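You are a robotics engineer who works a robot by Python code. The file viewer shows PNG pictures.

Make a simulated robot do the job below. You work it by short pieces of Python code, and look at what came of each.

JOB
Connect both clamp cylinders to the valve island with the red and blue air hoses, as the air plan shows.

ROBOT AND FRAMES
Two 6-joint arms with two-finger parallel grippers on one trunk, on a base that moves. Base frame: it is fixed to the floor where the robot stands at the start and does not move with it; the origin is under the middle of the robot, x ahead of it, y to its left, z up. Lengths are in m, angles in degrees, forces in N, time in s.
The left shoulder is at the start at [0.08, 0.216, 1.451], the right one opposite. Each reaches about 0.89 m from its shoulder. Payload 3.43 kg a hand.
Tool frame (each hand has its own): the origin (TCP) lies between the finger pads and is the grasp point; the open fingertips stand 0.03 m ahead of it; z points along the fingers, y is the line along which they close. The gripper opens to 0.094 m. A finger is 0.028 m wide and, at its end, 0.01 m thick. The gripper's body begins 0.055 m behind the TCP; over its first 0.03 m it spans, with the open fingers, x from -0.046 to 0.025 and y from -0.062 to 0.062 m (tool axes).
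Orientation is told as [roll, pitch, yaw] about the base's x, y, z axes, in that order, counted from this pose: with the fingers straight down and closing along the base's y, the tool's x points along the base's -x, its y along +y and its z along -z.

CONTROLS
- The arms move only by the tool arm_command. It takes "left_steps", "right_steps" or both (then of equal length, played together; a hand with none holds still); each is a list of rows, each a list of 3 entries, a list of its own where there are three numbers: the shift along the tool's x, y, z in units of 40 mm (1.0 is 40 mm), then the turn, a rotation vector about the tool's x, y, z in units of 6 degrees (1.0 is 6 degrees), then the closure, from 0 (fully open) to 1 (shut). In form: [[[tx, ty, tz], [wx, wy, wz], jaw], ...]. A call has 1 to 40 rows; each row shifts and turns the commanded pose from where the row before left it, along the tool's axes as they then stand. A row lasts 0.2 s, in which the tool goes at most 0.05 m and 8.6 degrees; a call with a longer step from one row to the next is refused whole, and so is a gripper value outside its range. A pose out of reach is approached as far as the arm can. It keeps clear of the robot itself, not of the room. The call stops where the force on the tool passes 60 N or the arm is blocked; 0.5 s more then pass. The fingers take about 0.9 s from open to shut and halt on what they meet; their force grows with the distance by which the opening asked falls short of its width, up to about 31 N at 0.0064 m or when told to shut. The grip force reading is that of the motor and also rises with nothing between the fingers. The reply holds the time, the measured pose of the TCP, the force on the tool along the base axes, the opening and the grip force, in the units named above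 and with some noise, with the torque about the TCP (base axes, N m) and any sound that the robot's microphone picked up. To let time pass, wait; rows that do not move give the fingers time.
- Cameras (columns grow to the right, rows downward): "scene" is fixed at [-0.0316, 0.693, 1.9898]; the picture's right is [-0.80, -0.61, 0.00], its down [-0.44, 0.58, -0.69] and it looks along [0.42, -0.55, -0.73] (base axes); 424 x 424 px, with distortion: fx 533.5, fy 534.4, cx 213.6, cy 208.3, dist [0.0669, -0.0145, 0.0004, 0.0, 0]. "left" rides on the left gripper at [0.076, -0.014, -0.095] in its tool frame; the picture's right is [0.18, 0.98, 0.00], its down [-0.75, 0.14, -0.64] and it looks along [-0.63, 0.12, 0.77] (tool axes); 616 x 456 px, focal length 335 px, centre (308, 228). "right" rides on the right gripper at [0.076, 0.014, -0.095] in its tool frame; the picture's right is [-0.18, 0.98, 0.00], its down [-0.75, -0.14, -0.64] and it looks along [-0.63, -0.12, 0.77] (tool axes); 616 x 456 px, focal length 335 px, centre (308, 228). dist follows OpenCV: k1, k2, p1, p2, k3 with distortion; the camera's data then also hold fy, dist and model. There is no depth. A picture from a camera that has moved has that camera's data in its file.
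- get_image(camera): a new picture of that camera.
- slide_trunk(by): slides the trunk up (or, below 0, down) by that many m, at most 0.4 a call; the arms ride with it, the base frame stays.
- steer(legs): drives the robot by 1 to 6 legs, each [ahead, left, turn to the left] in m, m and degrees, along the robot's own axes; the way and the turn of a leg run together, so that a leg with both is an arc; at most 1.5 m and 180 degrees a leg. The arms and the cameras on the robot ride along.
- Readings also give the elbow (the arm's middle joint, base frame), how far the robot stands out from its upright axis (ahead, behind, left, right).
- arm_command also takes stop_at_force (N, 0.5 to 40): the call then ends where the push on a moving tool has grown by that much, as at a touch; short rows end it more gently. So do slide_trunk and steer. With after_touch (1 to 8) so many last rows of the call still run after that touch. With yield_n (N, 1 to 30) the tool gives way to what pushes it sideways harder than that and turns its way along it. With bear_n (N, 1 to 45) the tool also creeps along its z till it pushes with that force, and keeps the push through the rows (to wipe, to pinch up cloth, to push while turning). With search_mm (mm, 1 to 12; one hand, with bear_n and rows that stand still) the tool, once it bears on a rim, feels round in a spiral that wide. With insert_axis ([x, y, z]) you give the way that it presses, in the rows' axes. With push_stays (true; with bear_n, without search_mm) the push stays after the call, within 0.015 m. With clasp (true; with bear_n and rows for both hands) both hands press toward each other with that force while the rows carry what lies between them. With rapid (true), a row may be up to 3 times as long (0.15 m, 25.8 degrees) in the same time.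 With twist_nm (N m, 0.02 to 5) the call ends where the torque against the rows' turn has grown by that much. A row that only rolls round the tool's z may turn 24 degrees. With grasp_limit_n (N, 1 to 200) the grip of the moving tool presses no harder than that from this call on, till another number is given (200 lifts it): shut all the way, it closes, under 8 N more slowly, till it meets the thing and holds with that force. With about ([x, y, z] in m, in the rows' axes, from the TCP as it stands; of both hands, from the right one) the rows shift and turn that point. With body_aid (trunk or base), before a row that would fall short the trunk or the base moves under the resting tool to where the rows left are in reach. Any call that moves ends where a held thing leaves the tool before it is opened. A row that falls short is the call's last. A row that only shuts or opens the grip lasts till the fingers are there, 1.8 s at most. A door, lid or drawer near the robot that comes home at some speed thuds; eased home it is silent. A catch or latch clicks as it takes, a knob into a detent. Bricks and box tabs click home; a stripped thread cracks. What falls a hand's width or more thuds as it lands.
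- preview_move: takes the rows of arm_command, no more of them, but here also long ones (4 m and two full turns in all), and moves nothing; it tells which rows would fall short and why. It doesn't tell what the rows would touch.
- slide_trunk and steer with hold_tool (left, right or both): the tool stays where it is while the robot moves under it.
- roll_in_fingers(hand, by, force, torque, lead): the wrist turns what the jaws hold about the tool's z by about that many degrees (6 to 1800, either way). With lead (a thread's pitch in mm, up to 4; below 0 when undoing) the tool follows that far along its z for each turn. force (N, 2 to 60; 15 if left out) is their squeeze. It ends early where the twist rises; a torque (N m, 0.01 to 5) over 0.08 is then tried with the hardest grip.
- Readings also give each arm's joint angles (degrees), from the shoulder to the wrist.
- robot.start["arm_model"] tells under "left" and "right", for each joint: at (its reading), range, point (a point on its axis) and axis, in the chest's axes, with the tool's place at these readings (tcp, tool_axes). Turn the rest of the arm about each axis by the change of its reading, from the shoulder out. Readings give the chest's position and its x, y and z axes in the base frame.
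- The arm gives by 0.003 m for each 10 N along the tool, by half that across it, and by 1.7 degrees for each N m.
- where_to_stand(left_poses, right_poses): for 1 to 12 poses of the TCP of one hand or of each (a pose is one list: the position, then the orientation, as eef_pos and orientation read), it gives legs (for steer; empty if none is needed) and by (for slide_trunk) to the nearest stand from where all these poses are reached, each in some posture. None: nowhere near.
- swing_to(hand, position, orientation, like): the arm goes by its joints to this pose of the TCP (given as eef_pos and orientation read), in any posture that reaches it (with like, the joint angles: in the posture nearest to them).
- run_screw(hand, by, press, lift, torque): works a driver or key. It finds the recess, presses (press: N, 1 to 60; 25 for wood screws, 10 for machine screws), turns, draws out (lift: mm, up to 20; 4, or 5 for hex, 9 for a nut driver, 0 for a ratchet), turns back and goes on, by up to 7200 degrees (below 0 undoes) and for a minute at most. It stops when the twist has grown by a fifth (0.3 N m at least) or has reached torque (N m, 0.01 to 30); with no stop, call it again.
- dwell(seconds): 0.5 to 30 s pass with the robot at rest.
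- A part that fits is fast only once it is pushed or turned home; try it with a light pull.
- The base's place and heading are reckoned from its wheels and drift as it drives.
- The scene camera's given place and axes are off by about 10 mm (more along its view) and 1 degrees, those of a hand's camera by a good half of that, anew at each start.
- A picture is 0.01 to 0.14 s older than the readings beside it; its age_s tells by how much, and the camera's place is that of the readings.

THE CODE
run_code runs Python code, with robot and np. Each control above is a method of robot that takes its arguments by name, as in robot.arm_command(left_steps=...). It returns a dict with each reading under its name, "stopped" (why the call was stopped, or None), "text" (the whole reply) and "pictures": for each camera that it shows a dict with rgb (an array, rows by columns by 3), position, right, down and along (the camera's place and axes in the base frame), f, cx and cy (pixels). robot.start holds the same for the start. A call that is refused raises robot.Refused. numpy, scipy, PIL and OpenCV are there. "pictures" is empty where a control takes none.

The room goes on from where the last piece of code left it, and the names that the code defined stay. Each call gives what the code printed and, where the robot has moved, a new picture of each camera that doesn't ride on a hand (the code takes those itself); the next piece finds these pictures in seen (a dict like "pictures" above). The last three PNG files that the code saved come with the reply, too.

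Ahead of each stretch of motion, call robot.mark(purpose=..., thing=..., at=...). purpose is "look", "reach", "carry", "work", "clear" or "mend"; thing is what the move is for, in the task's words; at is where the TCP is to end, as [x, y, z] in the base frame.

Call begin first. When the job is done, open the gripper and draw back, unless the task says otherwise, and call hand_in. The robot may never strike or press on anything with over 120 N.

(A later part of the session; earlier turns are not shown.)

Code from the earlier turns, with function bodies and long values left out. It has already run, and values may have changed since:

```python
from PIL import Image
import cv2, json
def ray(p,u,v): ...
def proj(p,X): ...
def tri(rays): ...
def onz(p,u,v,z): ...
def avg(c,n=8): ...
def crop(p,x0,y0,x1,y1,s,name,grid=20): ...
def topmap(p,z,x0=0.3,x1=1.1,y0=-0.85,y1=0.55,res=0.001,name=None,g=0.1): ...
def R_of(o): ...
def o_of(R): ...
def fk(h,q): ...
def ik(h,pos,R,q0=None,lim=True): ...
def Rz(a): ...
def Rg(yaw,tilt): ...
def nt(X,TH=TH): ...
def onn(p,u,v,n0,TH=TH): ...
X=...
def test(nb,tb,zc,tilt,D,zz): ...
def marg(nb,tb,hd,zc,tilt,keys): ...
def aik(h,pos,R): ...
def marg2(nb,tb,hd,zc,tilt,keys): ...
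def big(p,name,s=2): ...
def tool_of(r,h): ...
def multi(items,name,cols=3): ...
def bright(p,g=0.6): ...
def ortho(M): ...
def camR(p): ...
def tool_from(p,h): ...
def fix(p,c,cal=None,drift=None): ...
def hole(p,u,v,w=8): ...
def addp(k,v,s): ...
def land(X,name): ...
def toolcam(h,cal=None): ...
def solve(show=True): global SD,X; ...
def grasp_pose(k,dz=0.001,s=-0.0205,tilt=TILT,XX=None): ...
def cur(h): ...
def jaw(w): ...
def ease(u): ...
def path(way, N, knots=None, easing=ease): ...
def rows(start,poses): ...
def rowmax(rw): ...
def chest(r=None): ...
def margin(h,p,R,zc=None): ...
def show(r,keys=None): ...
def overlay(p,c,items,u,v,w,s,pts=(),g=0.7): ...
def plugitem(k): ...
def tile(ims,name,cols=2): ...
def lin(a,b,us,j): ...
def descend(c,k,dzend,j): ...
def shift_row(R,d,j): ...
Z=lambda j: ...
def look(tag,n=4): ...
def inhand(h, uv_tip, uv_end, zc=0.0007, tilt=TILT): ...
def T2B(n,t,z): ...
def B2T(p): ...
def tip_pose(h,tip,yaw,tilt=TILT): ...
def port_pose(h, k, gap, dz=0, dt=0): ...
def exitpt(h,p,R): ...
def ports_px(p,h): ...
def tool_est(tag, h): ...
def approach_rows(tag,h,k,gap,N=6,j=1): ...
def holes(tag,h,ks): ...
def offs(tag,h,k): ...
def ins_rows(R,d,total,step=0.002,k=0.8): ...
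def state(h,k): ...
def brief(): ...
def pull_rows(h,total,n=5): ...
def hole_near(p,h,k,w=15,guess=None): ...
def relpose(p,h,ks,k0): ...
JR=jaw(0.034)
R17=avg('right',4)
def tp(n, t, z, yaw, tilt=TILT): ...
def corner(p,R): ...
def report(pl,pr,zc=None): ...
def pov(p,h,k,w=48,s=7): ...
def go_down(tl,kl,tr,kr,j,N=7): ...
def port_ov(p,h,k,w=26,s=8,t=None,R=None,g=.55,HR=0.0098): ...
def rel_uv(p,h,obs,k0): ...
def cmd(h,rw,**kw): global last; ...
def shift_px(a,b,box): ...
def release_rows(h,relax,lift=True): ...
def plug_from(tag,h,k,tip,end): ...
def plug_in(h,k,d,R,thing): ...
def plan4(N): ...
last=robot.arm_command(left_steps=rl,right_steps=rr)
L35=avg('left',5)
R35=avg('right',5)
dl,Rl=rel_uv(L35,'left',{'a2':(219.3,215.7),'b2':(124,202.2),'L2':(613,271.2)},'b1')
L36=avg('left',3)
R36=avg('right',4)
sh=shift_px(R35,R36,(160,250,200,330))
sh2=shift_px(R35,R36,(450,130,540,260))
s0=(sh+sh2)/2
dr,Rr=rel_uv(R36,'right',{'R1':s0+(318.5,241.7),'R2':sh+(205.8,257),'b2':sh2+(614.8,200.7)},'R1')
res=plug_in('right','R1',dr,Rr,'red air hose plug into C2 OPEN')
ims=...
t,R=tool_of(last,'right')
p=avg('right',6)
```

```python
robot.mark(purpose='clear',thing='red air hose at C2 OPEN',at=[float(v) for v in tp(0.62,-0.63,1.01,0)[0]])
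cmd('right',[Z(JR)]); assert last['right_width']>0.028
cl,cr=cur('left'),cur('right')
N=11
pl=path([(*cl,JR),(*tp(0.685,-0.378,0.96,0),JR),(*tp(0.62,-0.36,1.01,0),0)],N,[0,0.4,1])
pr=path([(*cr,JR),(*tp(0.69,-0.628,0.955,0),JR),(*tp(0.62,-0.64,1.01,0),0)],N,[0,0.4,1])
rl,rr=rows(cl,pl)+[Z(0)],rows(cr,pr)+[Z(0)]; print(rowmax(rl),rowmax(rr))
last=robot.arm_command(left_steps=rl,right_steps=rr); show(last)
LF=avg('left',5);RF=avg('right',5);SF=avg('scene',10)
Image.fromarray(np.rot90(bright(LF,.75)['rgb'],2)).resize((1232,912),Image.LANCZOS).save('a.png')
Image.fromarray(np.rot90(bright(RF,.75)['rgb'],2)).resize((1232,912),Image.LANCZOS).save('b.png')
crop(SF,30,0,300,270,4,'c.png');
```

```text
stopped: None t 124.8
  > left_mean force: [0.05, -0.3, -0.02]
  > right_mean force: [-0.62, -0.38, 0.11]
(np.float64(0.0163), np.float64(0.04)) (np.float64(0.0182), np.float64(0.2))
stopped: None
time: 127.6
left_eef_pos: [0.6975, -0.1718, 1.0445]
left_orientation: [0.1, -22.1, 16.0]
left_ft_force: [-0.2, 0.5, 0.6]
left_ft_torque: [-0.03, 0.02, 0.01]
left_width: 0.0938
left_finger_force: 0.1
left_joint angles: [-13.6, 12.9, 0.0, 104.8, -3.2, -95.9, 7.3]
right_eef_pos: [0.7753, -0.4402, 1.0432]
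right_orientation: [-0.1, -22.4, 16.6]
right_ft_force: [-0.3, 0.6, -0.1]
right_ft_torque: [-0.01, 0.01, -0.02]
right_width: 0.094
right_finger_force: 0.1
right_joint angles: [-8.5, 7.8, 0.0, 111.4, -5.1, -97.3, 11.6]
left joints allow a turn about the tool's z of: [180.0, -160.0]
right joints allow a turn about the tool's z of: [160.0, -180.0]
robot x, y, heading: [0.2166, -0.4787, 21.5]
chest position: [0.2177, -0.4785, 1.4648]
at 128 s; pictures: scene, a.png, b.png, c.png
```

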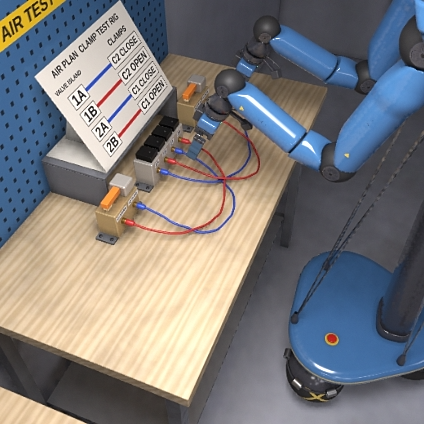

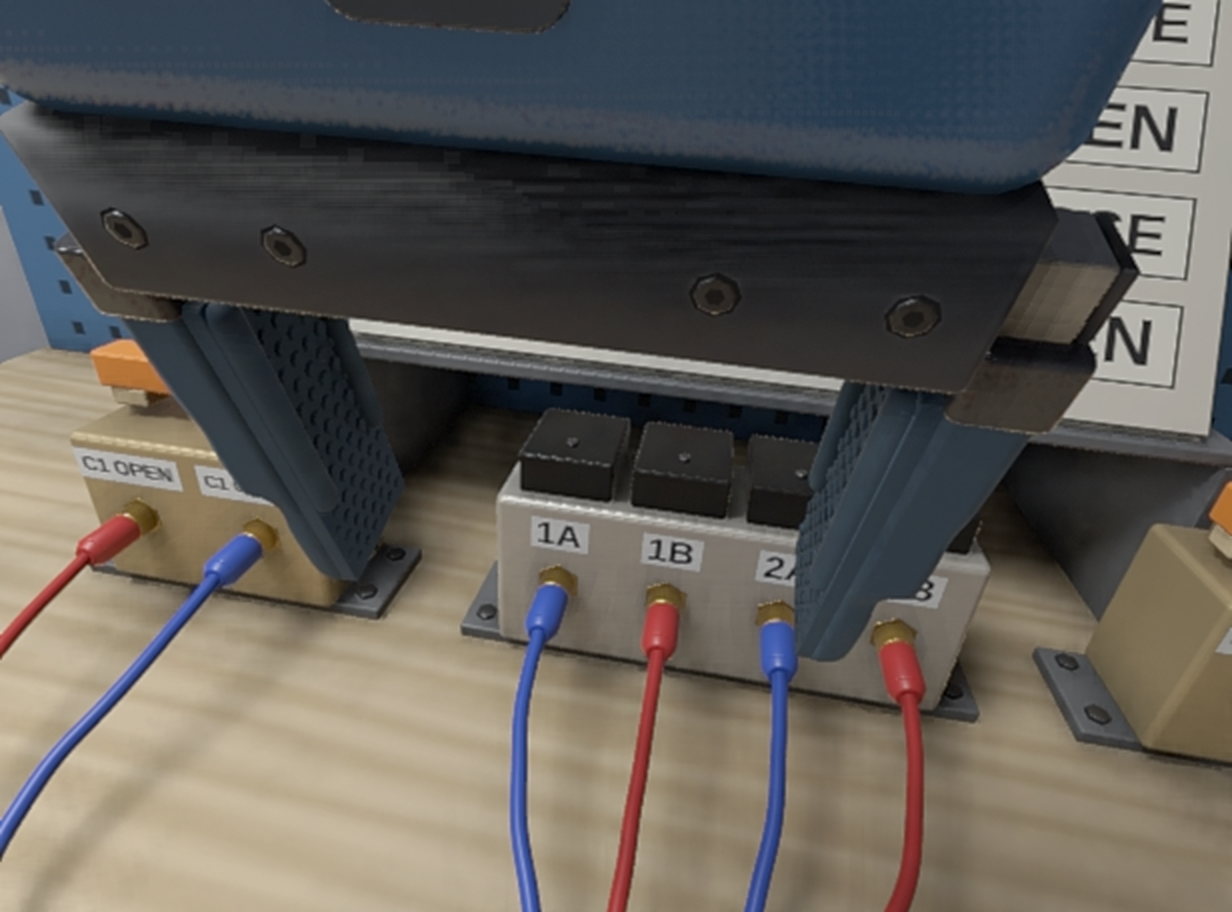

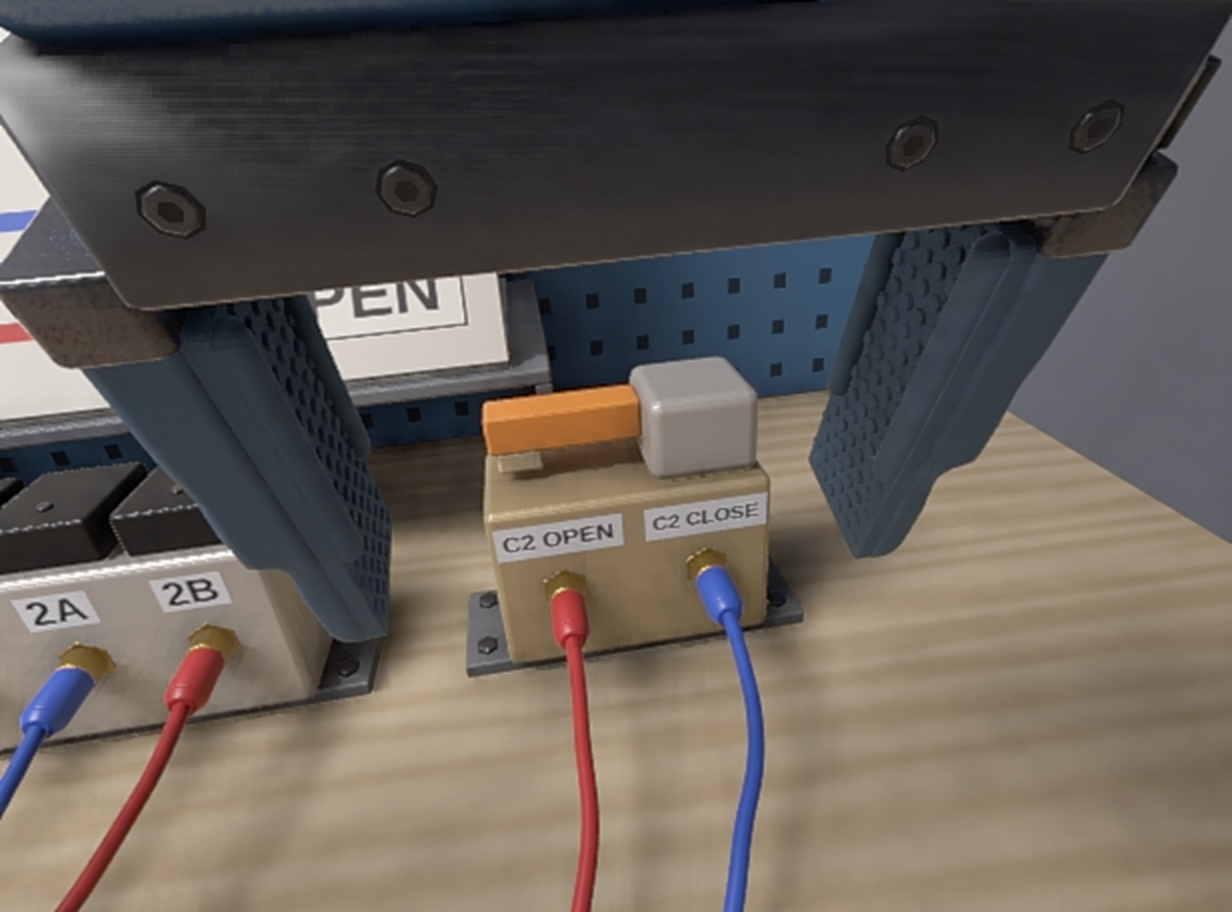

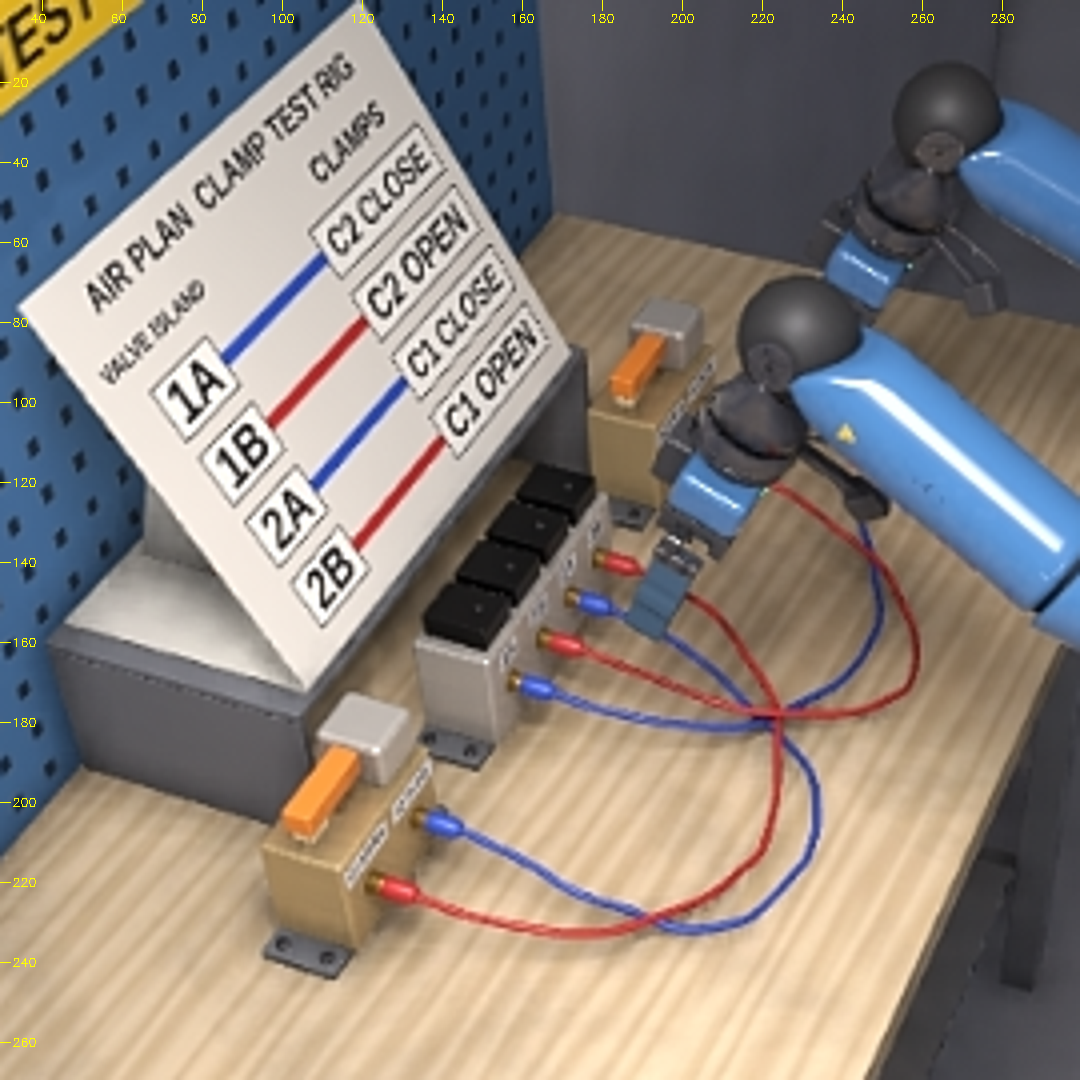

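```python
ims=[]
for p,h,k in [(LF,'left','L1'),(LF,'left','L2'),(LF,'left','a1'),(LF,'left','b1'),(RF,'right','a2'),(RF,'right','b2'),(RF,'right','R1'),(RF,'right','R2')]:
    u,v=proj(fix(p,h),land(X,k))[0]; a=np.ascontiguousarray(np.rot90(crop(bright(p,.6),int(u-20),int(v-26),int(u+20),int(v+14),8,None,0),2))
    cv2.putText(a,k,(5,20),0,.7,(255,255,255),2); ims.append(a)
tile(ims,'a.png',4)
```

```text
at 128 s; pictures: a.png
```

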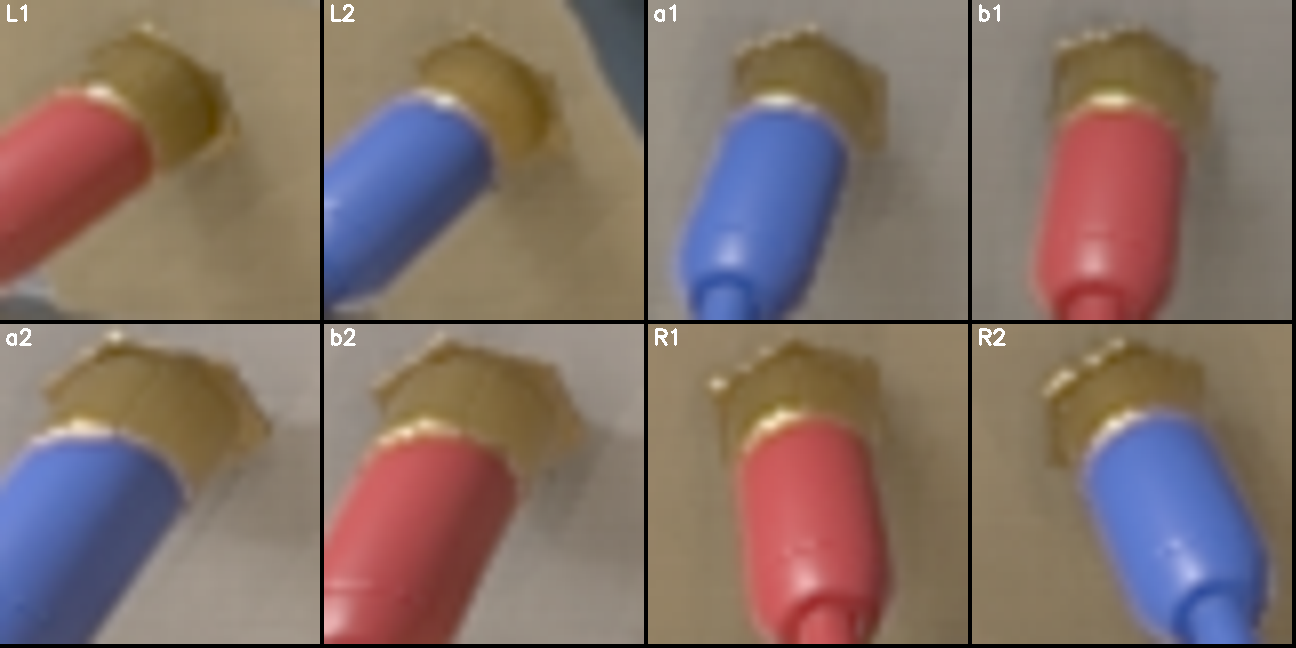

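Request:
hand_in()

```text
Handed in.
```

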